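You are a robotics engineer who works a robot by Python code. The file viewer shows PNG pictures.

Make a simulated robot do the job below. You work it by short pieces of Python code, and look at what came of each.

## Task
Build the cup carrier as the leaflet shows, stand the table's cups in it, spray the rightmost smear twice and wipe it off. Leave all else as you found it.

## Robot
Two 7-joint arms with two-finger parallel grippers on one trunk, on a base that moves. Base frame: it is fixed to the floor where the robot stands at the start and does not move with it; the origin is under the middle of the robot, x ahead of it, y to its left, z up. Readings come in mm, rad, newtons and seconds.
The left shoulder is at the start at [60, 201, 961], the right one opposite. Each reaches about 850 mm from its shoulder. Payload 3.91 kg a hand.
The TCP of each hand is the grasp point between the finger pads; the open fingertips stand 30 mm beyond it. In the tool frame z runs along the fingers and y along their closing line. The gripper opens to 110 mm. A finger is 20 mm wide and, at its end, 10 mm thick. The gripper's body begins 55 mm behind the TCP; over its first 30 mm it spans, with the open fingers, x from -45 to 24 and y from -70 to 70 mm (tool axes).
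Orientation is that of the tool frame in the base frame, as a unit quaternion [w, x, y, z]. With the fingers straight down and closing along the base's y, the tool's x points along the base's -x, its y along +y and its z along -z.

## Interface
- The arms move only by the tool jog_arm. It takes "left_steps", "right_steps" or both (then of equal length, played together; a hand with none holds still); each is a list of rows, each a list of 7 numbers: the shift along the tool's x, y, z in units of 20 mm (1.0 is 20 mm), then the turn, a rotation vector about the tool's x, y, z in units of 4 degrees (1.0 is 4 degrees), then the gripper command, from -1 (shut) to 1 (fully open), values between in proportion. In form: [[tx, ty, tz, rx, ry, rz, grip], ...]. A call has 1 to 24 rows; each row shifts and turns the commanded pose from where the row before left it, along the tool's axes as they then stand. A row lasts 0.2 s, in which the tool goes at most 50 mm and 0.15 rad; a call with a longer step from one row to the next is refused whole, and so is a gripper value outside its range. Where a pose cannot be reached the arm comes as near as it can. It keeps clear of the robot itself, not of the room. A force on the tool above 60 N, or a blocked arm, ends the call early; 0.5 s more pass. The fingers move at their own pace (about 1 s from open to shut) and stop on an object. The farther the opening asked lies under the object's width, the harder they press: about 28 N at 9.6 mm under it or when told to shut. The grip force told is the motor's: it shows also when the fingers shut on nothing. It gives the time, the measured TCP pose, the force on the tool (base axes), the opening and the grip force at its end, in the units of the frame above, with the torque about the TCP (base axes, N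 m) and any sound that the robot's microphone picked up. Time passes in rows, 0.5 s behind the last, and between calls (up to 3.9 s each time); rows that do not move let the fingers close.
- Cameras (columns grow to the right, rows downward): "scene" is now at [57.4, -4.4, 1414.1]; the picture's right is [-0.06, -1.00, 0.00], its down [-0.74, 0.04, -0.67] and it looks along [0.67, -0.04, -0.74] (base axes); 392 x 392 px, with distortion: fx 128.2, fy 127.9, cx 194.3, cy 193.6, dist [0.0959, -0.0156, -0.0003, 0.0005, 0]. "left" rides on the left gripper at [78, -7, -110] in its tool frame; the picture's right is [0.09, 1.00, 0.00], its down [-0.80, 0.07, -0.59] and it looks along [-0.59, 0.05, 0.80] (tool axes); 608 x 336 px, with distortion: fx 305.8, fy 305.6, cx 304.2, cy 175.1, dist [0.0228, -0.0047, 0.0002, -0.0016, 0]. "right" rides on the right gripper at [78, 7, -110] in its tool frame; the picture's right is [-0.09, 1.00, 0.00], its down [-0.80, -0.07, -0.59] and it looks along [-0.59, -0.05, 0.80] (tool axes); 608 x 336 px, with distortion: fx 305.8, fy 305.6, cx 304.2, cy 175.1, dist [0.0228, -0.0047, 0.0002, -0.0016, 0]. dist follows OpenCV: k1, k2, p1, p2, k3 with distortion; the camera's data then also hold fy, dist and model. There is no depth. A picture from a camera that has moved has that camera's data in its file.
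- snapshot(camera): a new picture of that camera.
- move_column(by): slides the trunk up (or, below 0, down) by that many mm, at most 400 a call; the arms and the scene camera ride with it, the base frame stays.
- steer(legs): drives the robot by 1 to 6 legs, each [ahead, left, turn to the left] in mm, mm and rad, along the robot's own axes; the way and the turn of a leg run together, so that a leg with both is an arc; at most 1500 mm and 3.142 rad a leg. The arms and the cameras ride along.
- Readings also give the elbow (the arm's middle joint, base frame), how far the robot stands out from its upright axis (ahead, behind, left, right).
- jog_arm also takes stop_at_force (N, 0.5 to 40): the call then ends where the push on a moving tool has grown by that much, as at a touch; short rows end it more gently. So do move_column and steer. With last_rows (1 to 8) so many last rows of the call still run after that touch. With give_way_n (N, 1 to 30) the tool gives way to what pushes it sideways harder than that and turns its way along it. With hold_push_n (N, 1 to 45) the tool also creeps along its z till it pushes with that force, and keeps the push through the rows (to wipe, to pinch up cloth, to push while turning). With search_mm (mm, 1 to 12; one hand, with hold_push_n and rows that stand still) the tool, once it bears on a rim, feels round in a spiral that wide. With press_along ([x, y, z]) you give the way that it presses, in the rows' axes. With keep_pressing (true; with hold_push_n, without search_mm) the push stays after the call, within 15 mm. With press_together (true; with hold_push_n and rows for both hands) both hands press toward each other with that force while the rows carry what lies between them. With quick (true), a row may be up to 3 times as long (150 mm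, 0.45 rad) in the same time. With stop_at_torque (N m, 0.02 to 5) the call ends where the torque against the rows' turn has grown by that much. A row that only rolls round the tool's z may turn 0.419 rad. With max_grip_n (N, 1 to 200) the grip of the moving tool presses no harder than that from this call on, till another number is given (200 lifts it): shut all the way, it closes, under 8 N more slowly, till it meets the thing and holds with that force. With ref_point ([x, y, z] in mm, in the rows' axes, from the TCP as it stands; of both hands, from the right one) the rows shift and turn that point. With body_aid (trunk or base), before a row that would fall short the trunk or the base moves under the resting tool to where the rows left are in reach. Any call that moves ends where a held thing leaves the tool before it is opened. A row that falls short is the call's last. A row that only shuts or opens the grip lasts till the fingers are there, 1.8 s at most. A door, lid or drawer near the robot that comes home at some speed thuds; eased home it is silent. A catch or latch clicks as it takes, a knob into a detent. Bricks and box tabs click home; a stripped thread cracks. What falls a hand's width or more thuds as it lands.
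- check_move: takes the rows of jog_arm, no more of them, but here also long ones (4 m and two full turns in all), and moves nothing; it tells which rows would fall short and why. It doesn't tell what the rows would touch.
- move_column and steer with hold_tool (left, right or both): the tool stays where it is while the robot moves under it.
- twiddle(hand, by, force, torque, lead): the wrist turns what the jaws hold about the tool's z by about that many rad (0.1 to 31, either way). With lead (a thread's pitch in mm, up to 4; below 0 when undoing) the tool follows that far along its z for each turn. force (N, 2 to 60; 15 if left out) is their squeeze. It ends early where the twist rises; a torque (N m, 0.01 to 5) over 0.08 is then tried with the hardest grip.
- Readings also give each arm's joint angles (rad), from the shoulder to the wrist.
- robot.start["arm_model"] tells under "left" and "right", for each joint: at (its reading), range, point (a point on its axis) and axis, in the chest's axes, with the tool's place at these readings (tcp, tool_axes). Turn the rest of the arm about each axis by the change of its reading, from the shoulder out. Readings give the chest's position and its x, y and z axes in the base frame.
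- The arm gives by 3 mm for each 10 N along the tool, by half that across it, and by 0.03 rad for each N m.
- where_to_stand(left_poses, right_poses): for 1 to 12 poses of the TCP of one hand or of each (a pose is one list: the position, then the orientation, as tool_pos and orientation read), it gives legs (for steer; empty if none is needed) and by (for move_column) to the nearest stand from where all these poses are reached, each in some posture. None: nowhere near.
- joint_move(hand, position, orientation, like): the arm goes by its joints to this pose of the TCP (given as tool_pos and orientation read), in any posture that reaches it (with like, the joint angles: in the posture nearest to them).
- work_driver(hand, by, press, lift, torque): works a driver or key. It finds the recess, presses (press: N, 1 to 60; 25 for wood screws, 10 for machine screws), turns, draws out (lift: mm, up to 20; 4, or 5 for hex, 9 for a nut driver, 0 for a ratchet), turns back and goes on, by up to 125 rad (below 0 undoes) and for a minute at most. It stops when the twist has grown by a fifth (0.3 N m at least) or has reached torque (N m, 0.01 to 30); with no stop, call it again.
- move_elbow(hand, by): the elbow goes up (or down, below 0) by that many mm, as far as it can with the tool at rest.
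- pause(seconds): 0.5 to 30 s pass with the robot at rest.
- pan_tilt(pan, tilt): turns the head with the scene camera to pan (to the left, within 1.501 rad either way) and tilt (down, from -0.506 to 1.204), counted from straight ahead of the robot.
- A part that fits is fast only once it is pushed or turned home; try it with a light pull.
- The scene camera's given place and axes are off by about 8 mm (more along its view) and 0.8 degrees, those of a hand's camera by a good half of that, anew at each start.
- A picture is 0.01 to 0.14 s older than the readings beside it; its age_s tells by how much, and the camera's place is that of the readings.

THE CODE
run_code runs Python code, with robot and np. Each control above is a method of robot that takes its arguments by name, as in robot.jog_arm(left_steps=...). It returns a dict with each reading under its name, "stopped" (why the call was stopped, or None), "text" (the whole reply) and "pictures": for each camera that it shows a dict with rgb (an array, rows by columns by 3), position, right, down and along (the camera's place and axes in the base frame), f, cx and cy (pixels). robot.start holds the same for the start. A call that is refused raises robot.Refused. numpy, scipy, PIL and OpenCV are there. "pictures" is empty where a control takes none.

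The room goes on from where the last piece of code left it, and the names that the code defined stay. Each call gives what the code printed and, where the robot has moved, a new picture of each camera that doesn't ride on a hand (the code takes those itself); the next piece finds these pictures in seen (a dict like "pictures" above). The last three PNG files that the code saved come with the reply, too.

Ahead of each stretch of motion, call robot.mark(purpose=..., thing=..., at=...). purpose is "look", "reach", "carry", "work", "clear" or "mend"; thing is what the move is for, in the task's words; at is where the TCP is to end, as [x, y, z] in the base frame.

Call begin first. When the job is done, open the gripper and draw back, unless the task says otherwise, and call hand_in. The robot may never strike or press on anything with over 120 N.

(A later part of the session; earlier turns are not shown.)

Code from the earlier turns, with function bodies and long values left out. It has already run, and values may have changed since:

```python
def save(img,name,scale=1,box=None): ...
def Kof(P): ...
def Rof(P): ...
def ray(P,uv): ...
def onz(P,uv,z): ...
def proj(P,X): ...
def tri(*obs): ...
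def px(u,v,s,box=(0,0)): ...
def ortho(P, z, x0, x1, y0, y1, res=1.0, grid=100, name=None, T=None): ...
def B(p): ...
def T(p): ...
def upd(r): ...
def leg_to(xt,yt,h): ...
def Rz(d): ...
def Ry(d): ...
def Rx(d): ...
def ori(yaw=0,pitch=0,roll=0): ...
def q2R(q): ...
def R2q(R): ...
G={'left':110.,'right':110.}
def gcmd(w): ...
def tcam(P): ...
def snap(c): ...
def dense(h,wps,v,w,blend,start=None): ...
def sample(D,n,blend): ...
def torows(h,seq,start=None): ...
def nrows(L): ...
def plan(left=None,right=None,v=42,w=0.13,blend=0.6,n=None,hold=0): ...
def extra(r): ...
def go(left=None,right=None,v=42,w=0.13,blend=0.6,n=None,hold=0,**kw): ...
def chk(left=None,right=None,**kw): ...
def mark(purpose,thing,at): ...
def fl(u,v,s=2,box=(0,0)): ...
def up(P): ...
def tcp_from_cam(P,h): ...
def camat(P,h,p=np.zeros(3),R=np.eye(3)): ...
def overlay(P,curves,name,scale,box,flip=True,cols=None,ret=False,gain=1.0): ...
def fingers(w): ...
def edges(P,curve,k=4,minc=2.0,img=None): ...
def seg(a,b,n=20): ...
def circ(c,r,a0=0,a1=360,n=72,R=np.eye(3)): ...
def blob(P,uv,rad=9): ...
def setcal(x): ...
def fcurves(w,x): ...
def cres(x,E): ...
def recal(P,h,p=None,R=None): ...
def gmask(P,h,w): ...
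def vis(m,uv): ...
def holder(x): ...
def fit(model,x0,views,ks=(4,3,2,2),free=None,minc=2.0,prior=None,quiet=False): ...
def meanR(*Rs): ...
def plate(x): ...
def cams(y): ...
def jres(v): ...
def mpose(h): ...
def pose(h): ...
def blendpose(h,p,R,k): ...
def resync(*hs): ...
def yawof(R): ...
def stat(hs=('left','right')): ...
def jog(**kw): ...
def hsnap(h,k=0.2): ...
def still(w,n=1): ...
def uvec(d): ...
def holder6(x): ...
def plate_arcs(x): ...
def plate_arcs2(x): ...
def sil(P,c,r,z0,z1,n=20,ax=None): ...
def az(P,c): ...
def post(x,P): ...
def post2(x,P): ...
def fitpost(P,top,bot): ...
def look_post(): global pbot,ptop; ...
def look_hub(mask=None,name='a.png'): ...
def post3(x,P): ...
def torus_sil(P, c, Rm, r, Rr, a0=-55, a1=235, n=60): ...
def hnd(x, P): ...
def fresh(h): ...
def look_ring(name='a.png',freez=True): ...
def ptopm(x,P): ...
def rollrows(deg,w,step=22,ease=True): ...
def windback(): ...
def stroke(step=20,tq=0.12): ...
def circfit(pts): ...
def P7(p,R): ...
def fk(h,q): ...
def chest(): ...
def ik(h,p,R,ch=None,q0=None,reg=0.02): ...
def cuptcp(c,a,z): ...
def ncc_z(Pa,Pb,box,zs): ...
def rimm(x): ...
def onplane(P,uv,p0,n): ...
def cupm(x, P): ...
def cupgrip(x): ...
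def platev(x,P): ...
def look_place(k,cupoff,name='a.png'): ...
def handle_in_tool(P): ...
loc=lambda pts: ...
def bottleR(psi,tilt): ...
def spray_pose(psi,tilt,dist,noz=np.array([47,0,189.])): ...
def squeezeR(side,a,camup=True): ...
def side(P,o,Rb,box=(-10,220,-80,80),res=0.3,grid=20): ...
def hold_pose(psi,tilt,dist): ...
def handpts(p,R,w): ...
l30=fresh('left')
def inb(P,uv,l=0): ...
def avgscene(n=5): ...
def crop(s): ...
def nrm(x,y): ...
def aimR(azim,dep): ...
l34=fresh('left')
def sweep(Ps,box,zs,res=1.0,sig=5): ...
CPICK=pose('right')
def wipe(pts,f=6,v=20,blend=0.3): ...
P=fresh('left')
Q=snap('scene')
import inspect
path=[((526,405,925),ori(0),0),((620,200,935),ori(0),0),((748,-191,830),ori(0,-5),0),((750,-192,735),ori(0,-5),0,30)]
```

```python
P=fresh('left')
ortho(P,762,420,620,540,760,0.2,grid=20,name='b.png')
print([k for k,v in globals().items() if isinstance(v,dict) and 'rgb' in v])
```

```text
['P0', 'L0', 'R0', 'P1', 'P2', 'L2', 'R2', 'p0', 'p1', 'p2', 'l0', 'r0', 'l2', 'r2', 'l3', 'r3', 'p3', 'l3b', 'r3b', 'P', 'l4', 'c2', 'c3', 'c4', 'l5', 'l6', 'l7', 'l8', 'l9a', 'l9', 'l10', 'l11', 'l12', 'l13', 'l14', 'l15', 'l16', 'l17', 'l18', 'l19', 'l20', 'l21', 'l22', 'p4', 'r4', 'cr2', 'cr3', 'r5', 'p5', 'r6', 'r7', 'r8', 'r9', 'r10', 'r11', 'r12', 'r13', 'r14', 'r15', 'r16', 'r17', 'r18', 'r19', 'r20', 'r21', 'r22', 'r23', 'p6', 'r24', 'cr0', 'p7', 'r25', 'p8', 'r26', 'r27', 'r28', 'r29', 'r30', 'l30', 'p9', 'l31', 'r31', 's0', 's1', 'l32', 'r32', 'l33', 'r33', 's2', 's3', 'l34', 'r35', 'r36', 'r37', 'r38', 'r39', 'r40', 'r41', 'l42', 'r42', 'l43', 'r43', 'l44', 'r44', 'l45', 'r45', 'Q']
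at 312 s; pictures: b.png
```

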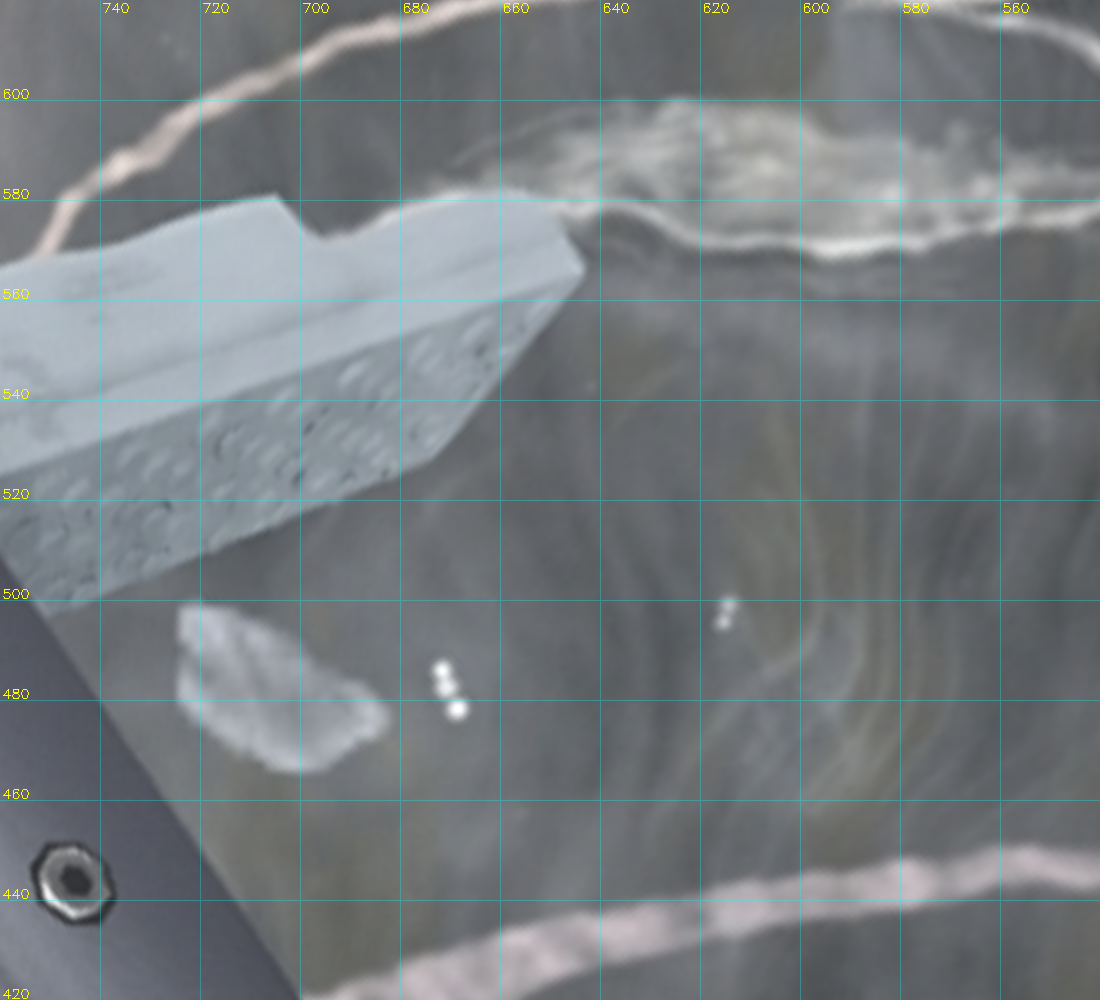

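```python
ortho(l30,762,420,620,420,760,0.3,grid=20,name='a.png')
ortho(l34,762,420,620,420,760,0.3,grid=20,name='b.png')
ortho(P,762,420,620,420,760,0.3,grid=20,name='c.png')
```

```text
at 312 s; pictures: a.png, b.png, c.png
```

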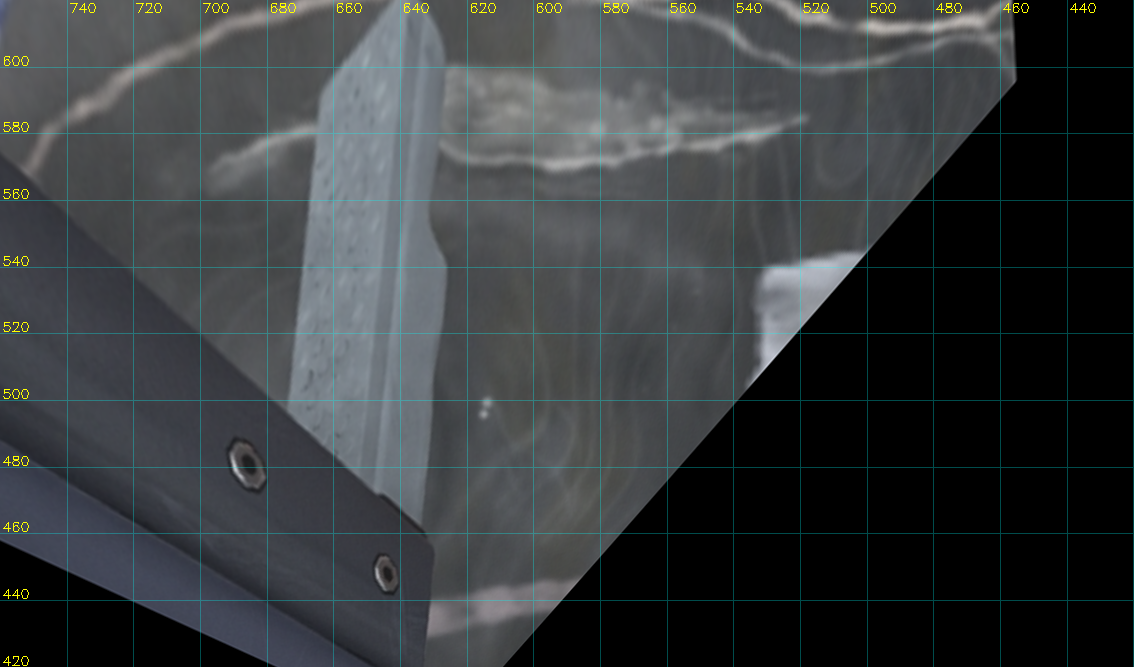

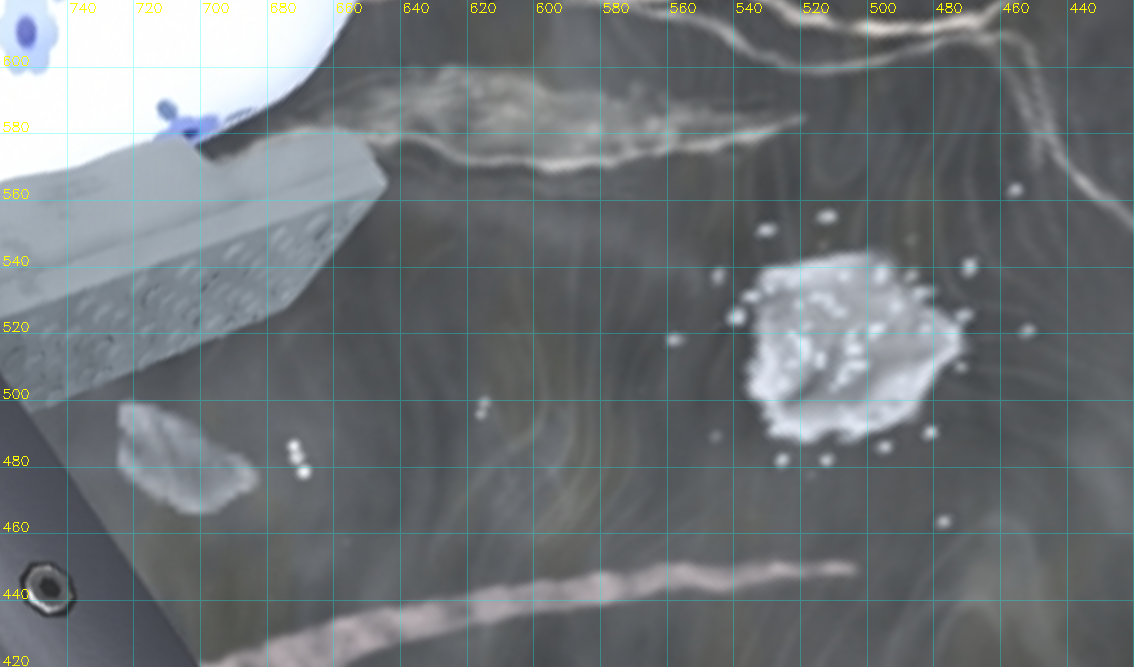

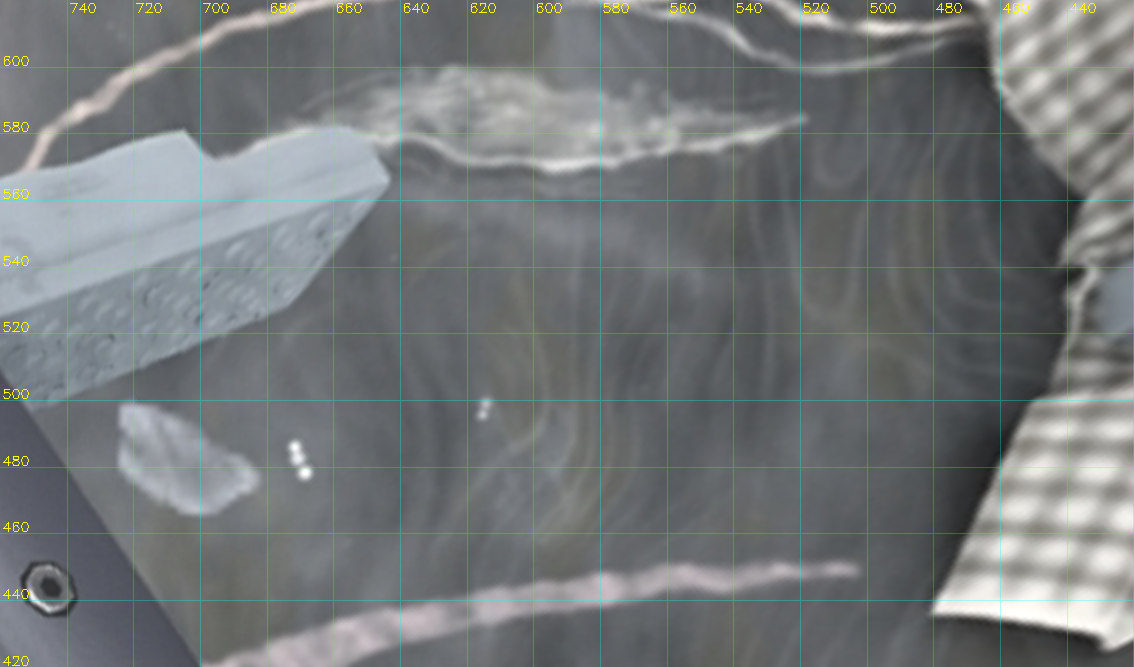

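```python
mark('carry','cloth',(748,-192,530))
r=go(right=[((526,405,925),ori(0),0),((620,200,935),ori(0),0),((750,-191,835),ori(0,-5),0),((752,-194,745),ori(0,-5),0,30)])
r46=fresh('right');l46=fresh('left');Q=snap('scene')
save(up(r46),'a.png',2)
ortho(l46,762,410,630,310,640,0.3,grid=20,name='b.png')
save(Q['rgb'],'c.png',8,(225,150,345,265))
```

```text
>> right joints allow a turn about the tool's z of: [3.491, -2.967]
right p [ 750.5 -194.6  744.5] est [ 751.6 -194.1  744.9] z [-0.088 -0.007 -0.996] yaw 0.1 w 4.4 gf 27.8 F [-0.6 -1.1  0.1] Tq [0.01 0.   0.01] q [0.733, 0.925, 0.082, 0.904, -0.4, 1.192, -0.202]
t 318.0 stopped None chest [101.3 192.9 959.6]
at 320 s; pictures: scene, a.png, b.png, c.png
```

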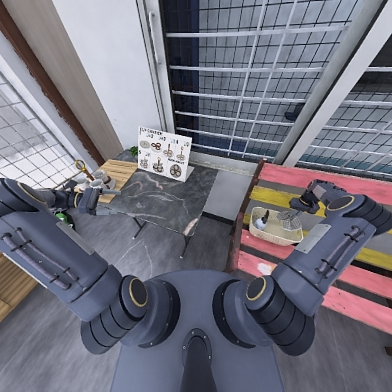

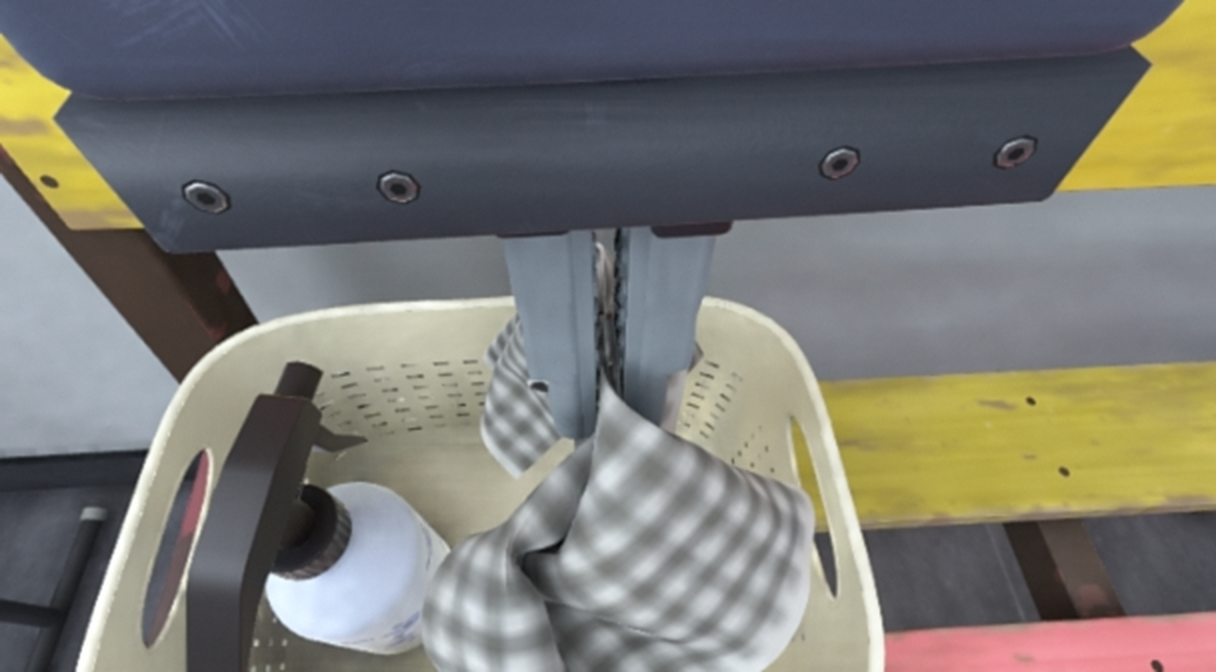

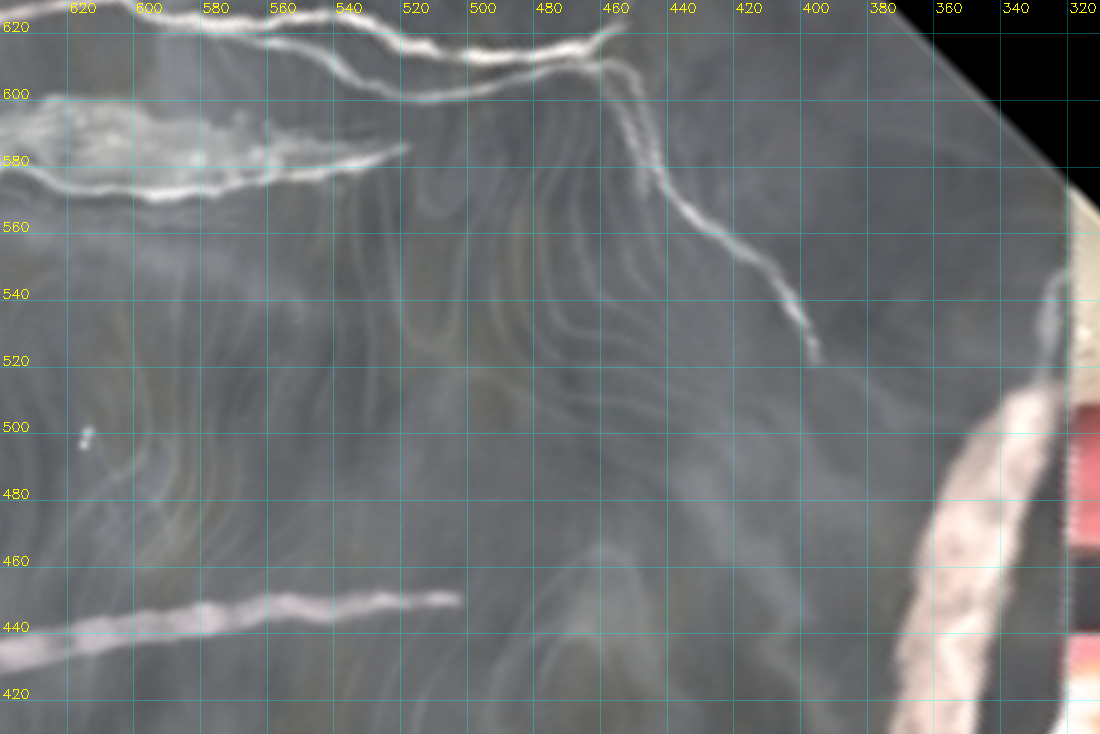

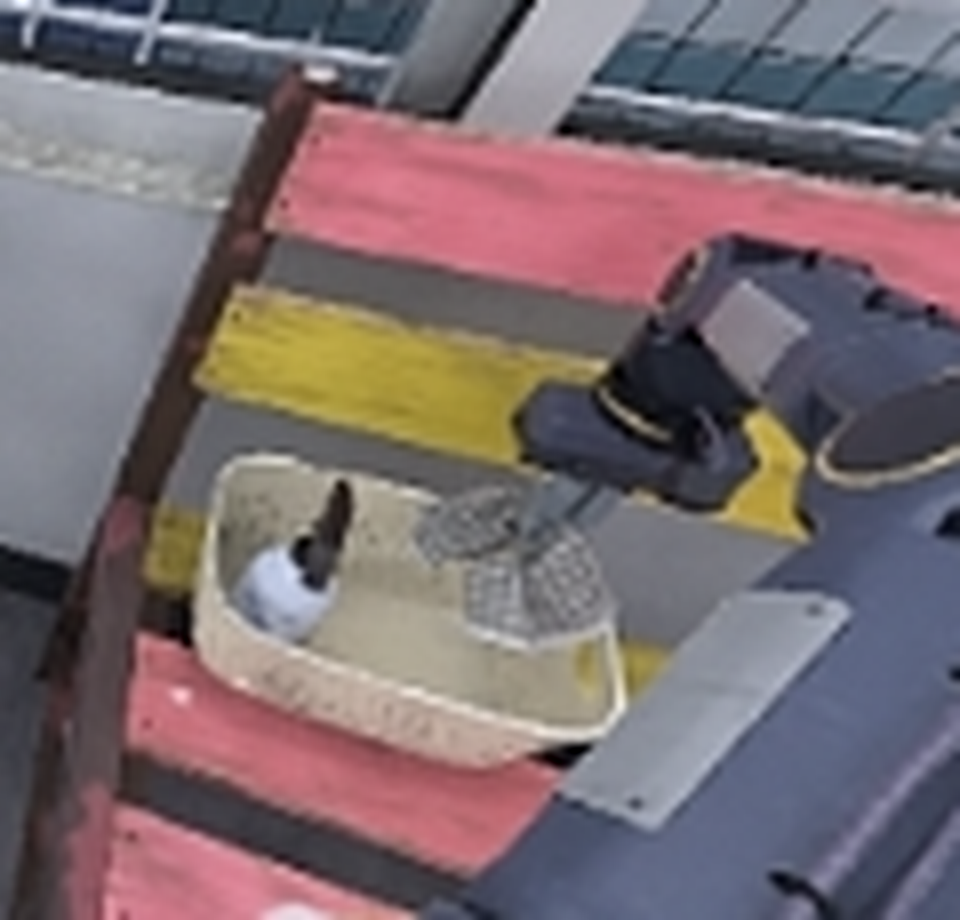

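```python
ortho(r46,605,620,900,-320,20,0.35,grid=20,name='a.png')
ortho(r46,670,620,900,-320,20,0.35,grid=20,name='b.png')
ortho(Q,670,600,900,-340,20,0.35,grid=20,name='c.png')
```

```text
at 320 s; pictures: a.png, b.png, c.png
```

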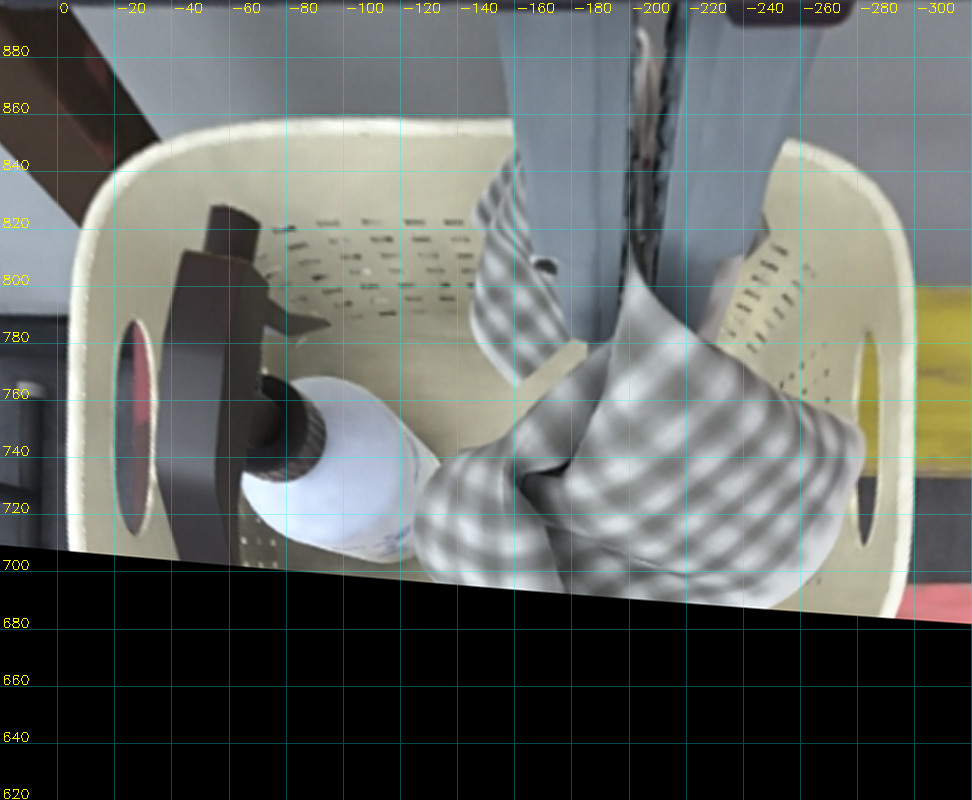

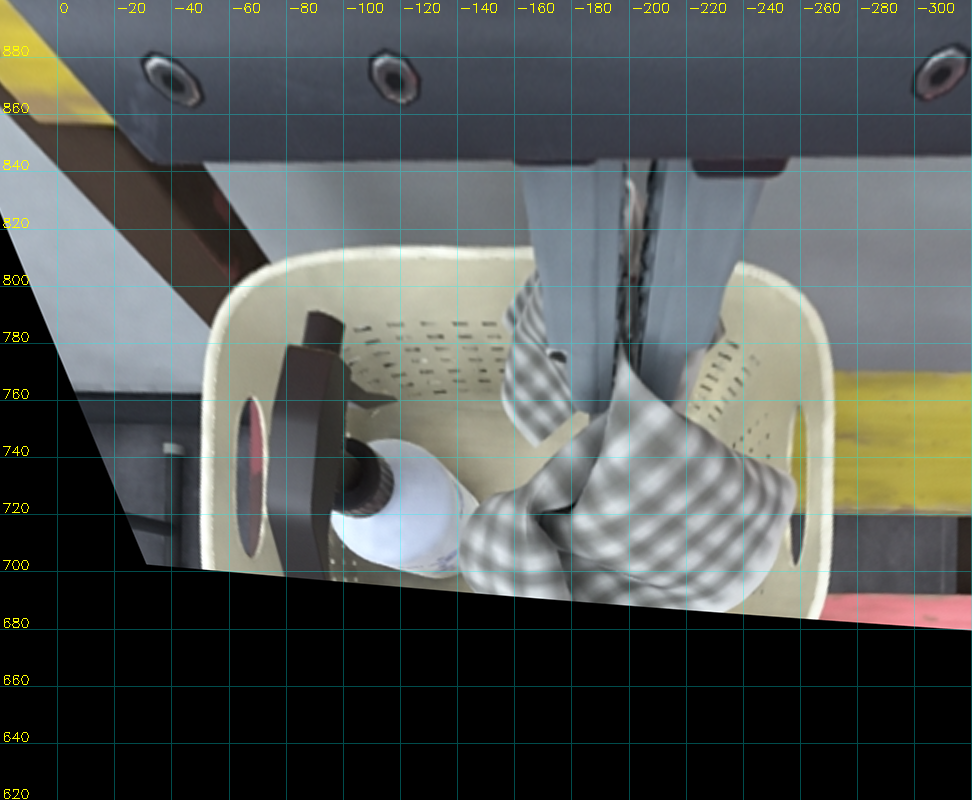

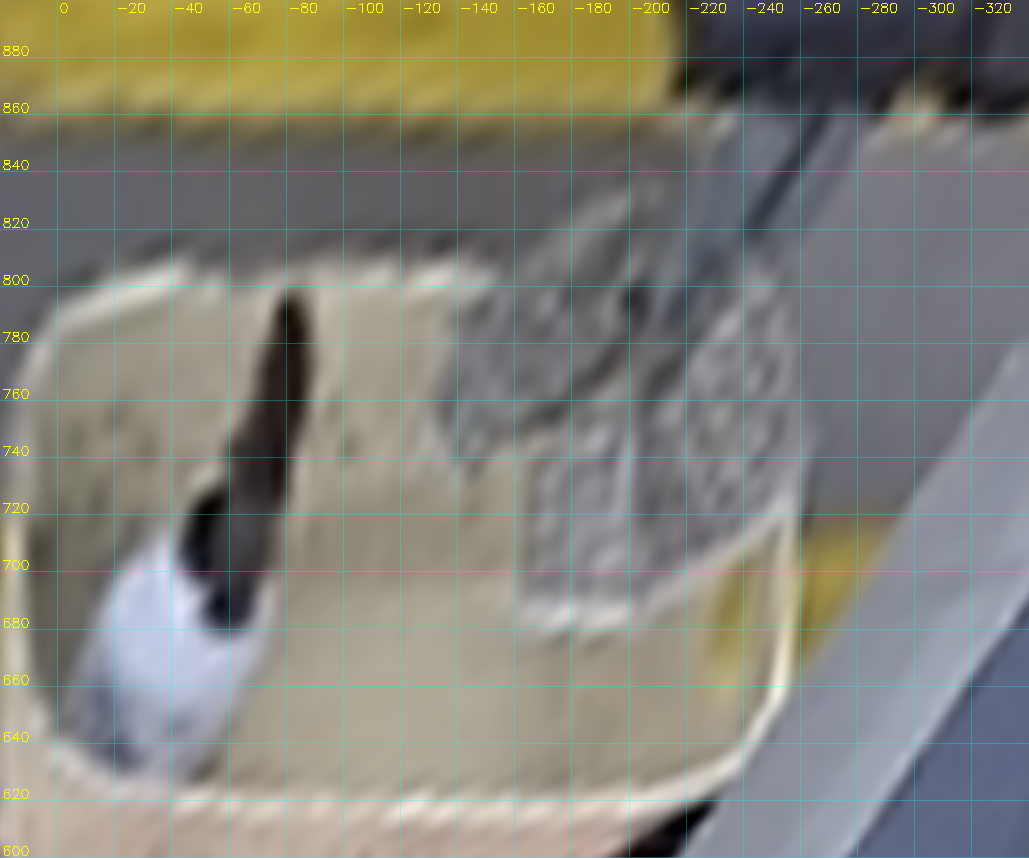

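```python
r=go(right=[((751,-193,640),ori(0,-5),0,28),((745,-192,560),ori(0,-5),0,20)])
if not r['stopped']:
    r=go(right=[((744,-192,526),ori(0,-5),0,6)],stop_at_force=3)
r47=fresh('right');Q=snap('scene')
save(up(r47),'a.png',2)
save(Q['rgb'],'c.png',8,(225,150,345,265))
```

```text
>> right joints allow a turn about the tool's z of: [3.491, -2.967]
right p [ 744.6 -192.6  558.4] est [ 744.9 -192.1  559.6] z [-0.093  0.003 -0.996] yaw -0.4 w 4.4 gf 28.2 F [-0.3 -0.2  0.2] Tq [ 0.03 -0.02 -0.05] q [0.805, 1.328, 0.075, 0.684, -0.426, 1.0, -0.216]
t 322.4 stopped None chest [101.4 192.8 959.8]
  >> right joints allow a turn about the tool's z of: [3.491, -2.793]
right p [ 744.3 -193.3  524.7] est [ 744.1 -192.3  525.7] z [-0.093  0.003 -0.996] yaw -0.4 w 4.4 gf 28.4 F [-0.   0.2  0.1] Tq [-0.01 -0.   -0.01] q [0.813, 1.435, 0.075, 0.565, -0.421, 1.009, -0.239]
t 324.3 stopped None chest [101.4 192.8 959.8]
at 324 s; pictures: scene, a.png, c.png
```

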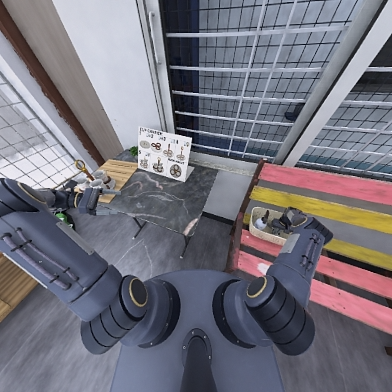

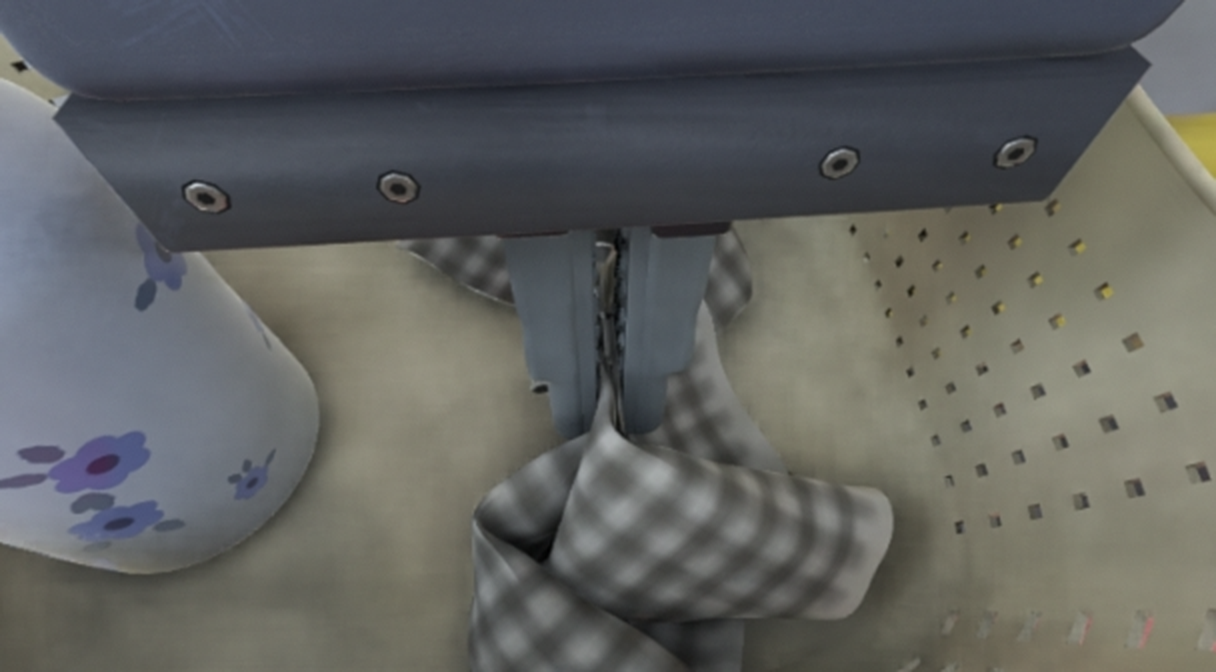

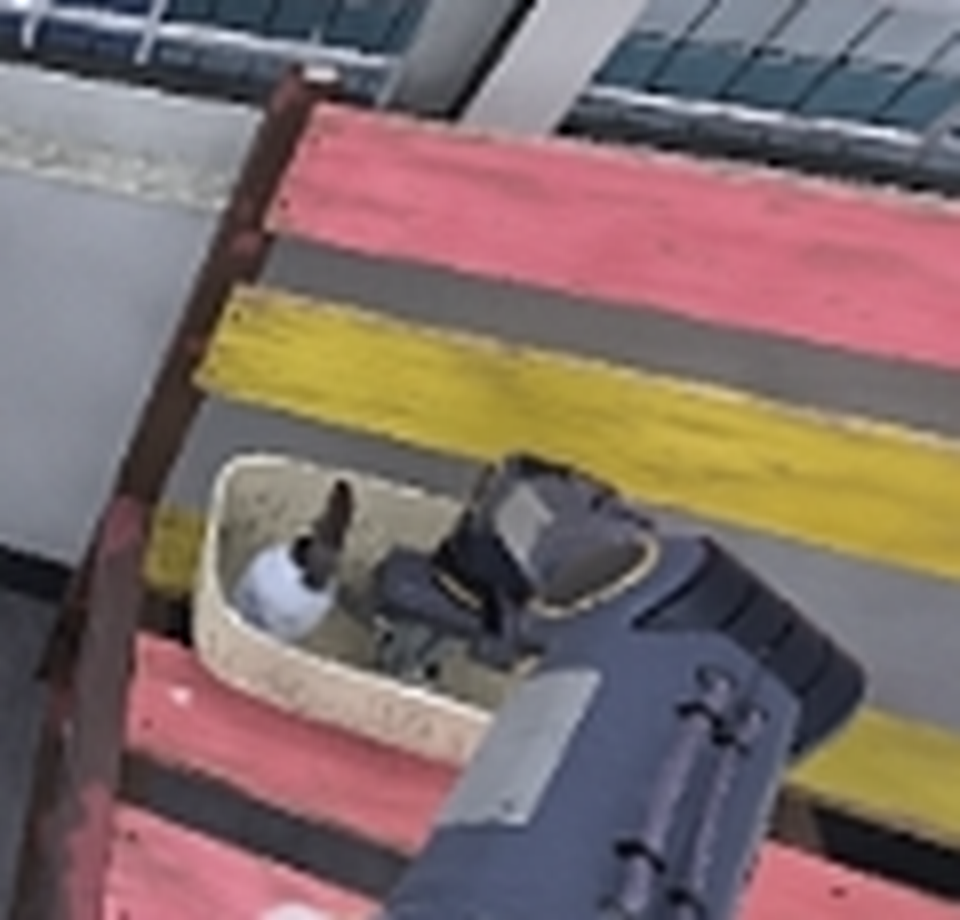

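```python
mark('clear','cloth',(735,-192,800))
r=jog(right_steps=still(80))
r48=fresh('right')
if not r['stopped']:
    r=go(right=[((747,-192,600),ori(0,-5),80,18),((748,-192,700),ori(0,-5),80,30),((735,-192,800),ori(0,-5),110)])
r49=fresh('right');Q=snap('scene')
save(up(r48),'a.png',2)
save(up(r49),'b.png',2)
save(Q['rgb'],'c.png',8,(225,150,345,265))
```

```text
>> left_mean force: [0.13, -0.03, 0.1]
  >> right_mean force: [-0.27, 0.08, -0.12]
  >> right joints allow a turn about the tool's z of: [3.491, -2.793]
right p [ 743.9 -193.5  524.5] est [ 744.2 -193.6  525. ] z [-0.089  0.003 -0.996] yaw 0.1 w 80.4 gf 0.0 F [ 0.2 -0.8 -0.4] Tq [-0.01 -0.01  0.  ] q [0.815, 1.429, 0.075, 0.574, -0.421, 1.0, -0.246]
t 325.7 stopped None chest [101.4 192.8 959.8]
  >> right joints allow a turn about the tool's z of: [3.491, -2.967]
right p [ 736.8 -191.8  802.1] est [ 735.5 -191.9  800.5] z [-0.082 -0.002 -0.997] yaw 0.1 w 109.7 gf 0.1 F [ 0.3 -0.  -1.1] Tq [-0.01 -0.04 -0.03] q [0.726, 0.791, 0.105, 0.986, -0.396, 1.25, -0.194]
t 328.5 stopped None chest [101.2 192.8 960. ]
at 329 s; pictures: scene, a.png, b.png, c.png
```

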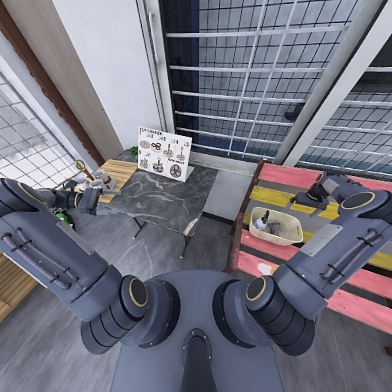

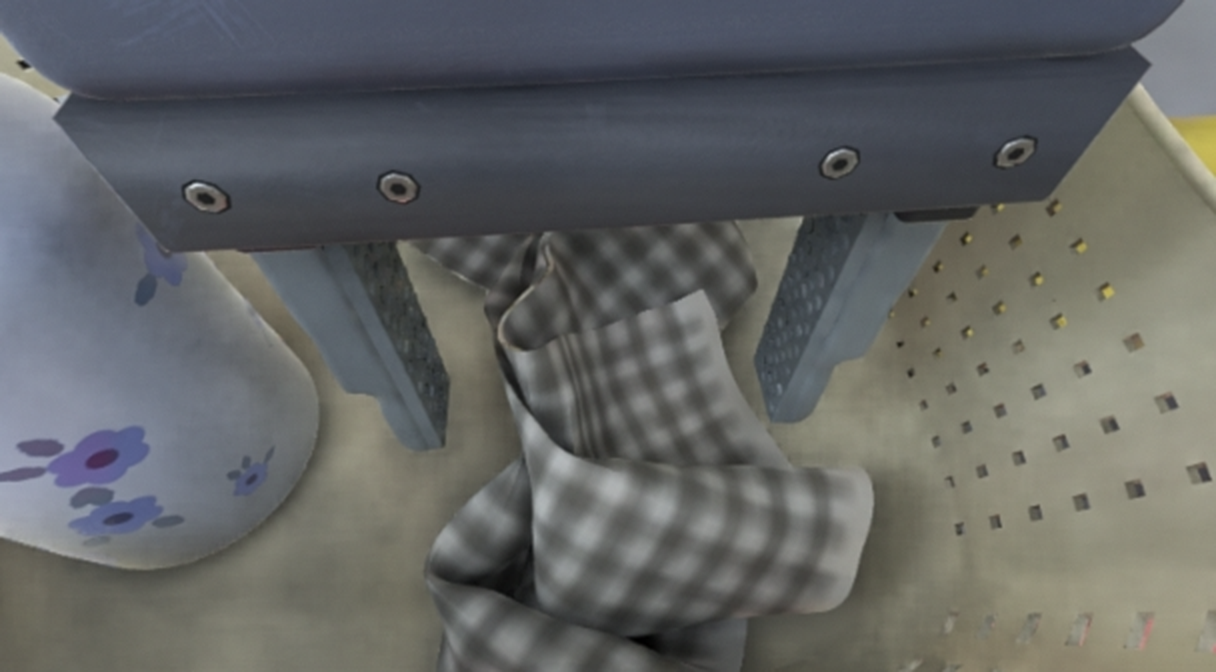

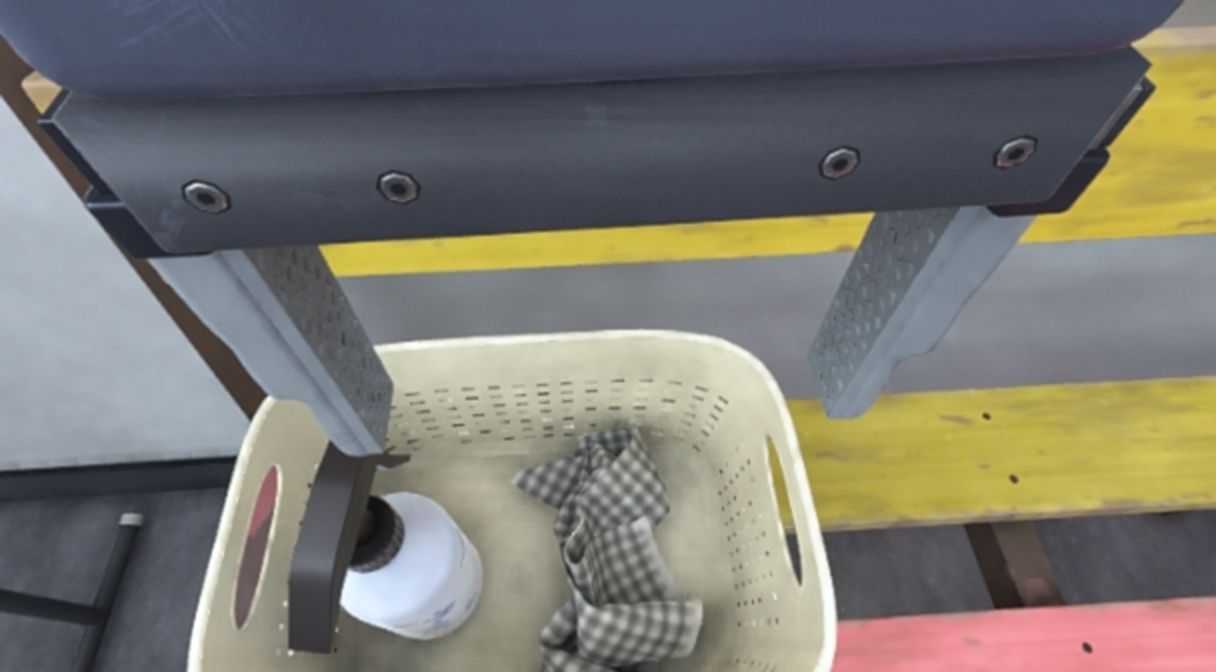

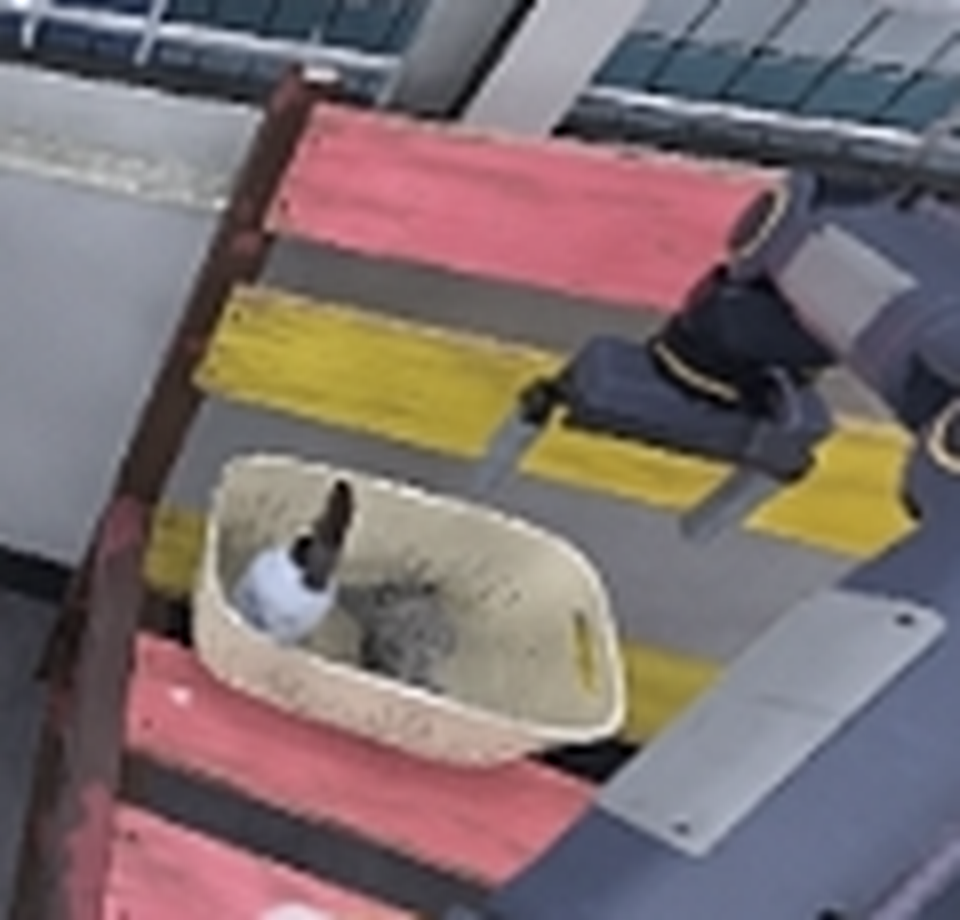

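```python
ims=[snap('scene')['rgb'].astype(float) for _ in range(6)]
m=np.mean(ims,0).astype(np.uint8)
save(m,'a.png',7,(60,120,230,240))
save(m,'b.png',12,(230,240,310,310))
L=fresh('left')
save(up(L),'c.png',6,(100,250,250,336))
```

```text
at 329 s; pictures: a.png, b.png, c.png
```

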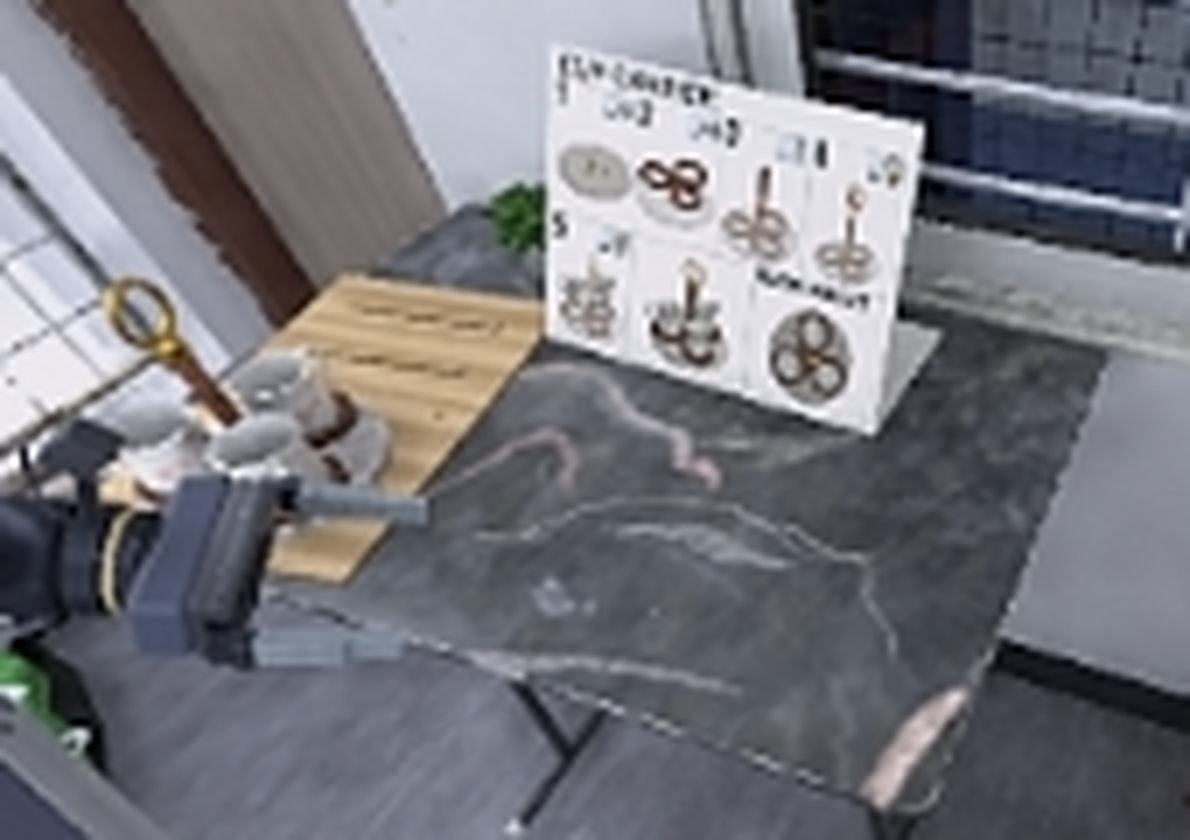

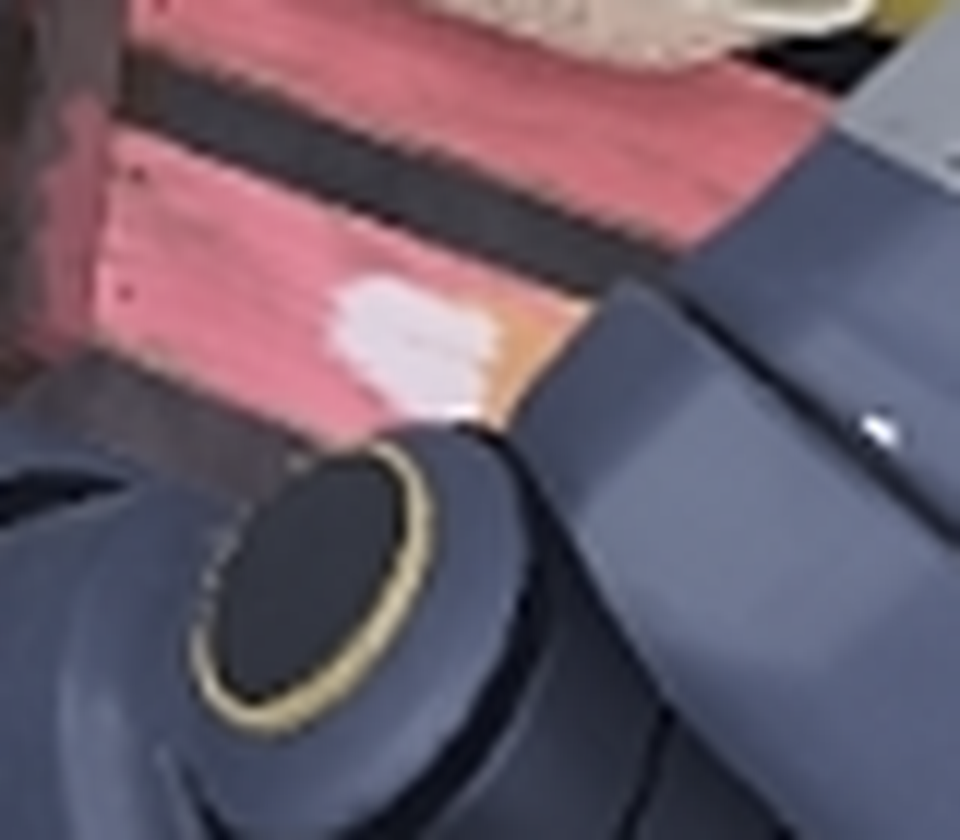

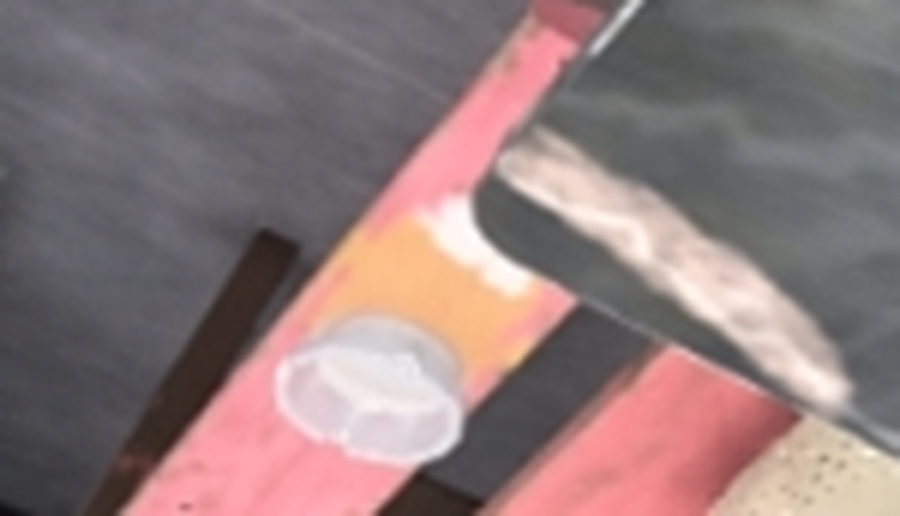

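Request:
hand_in()

```text
Handed in.
```

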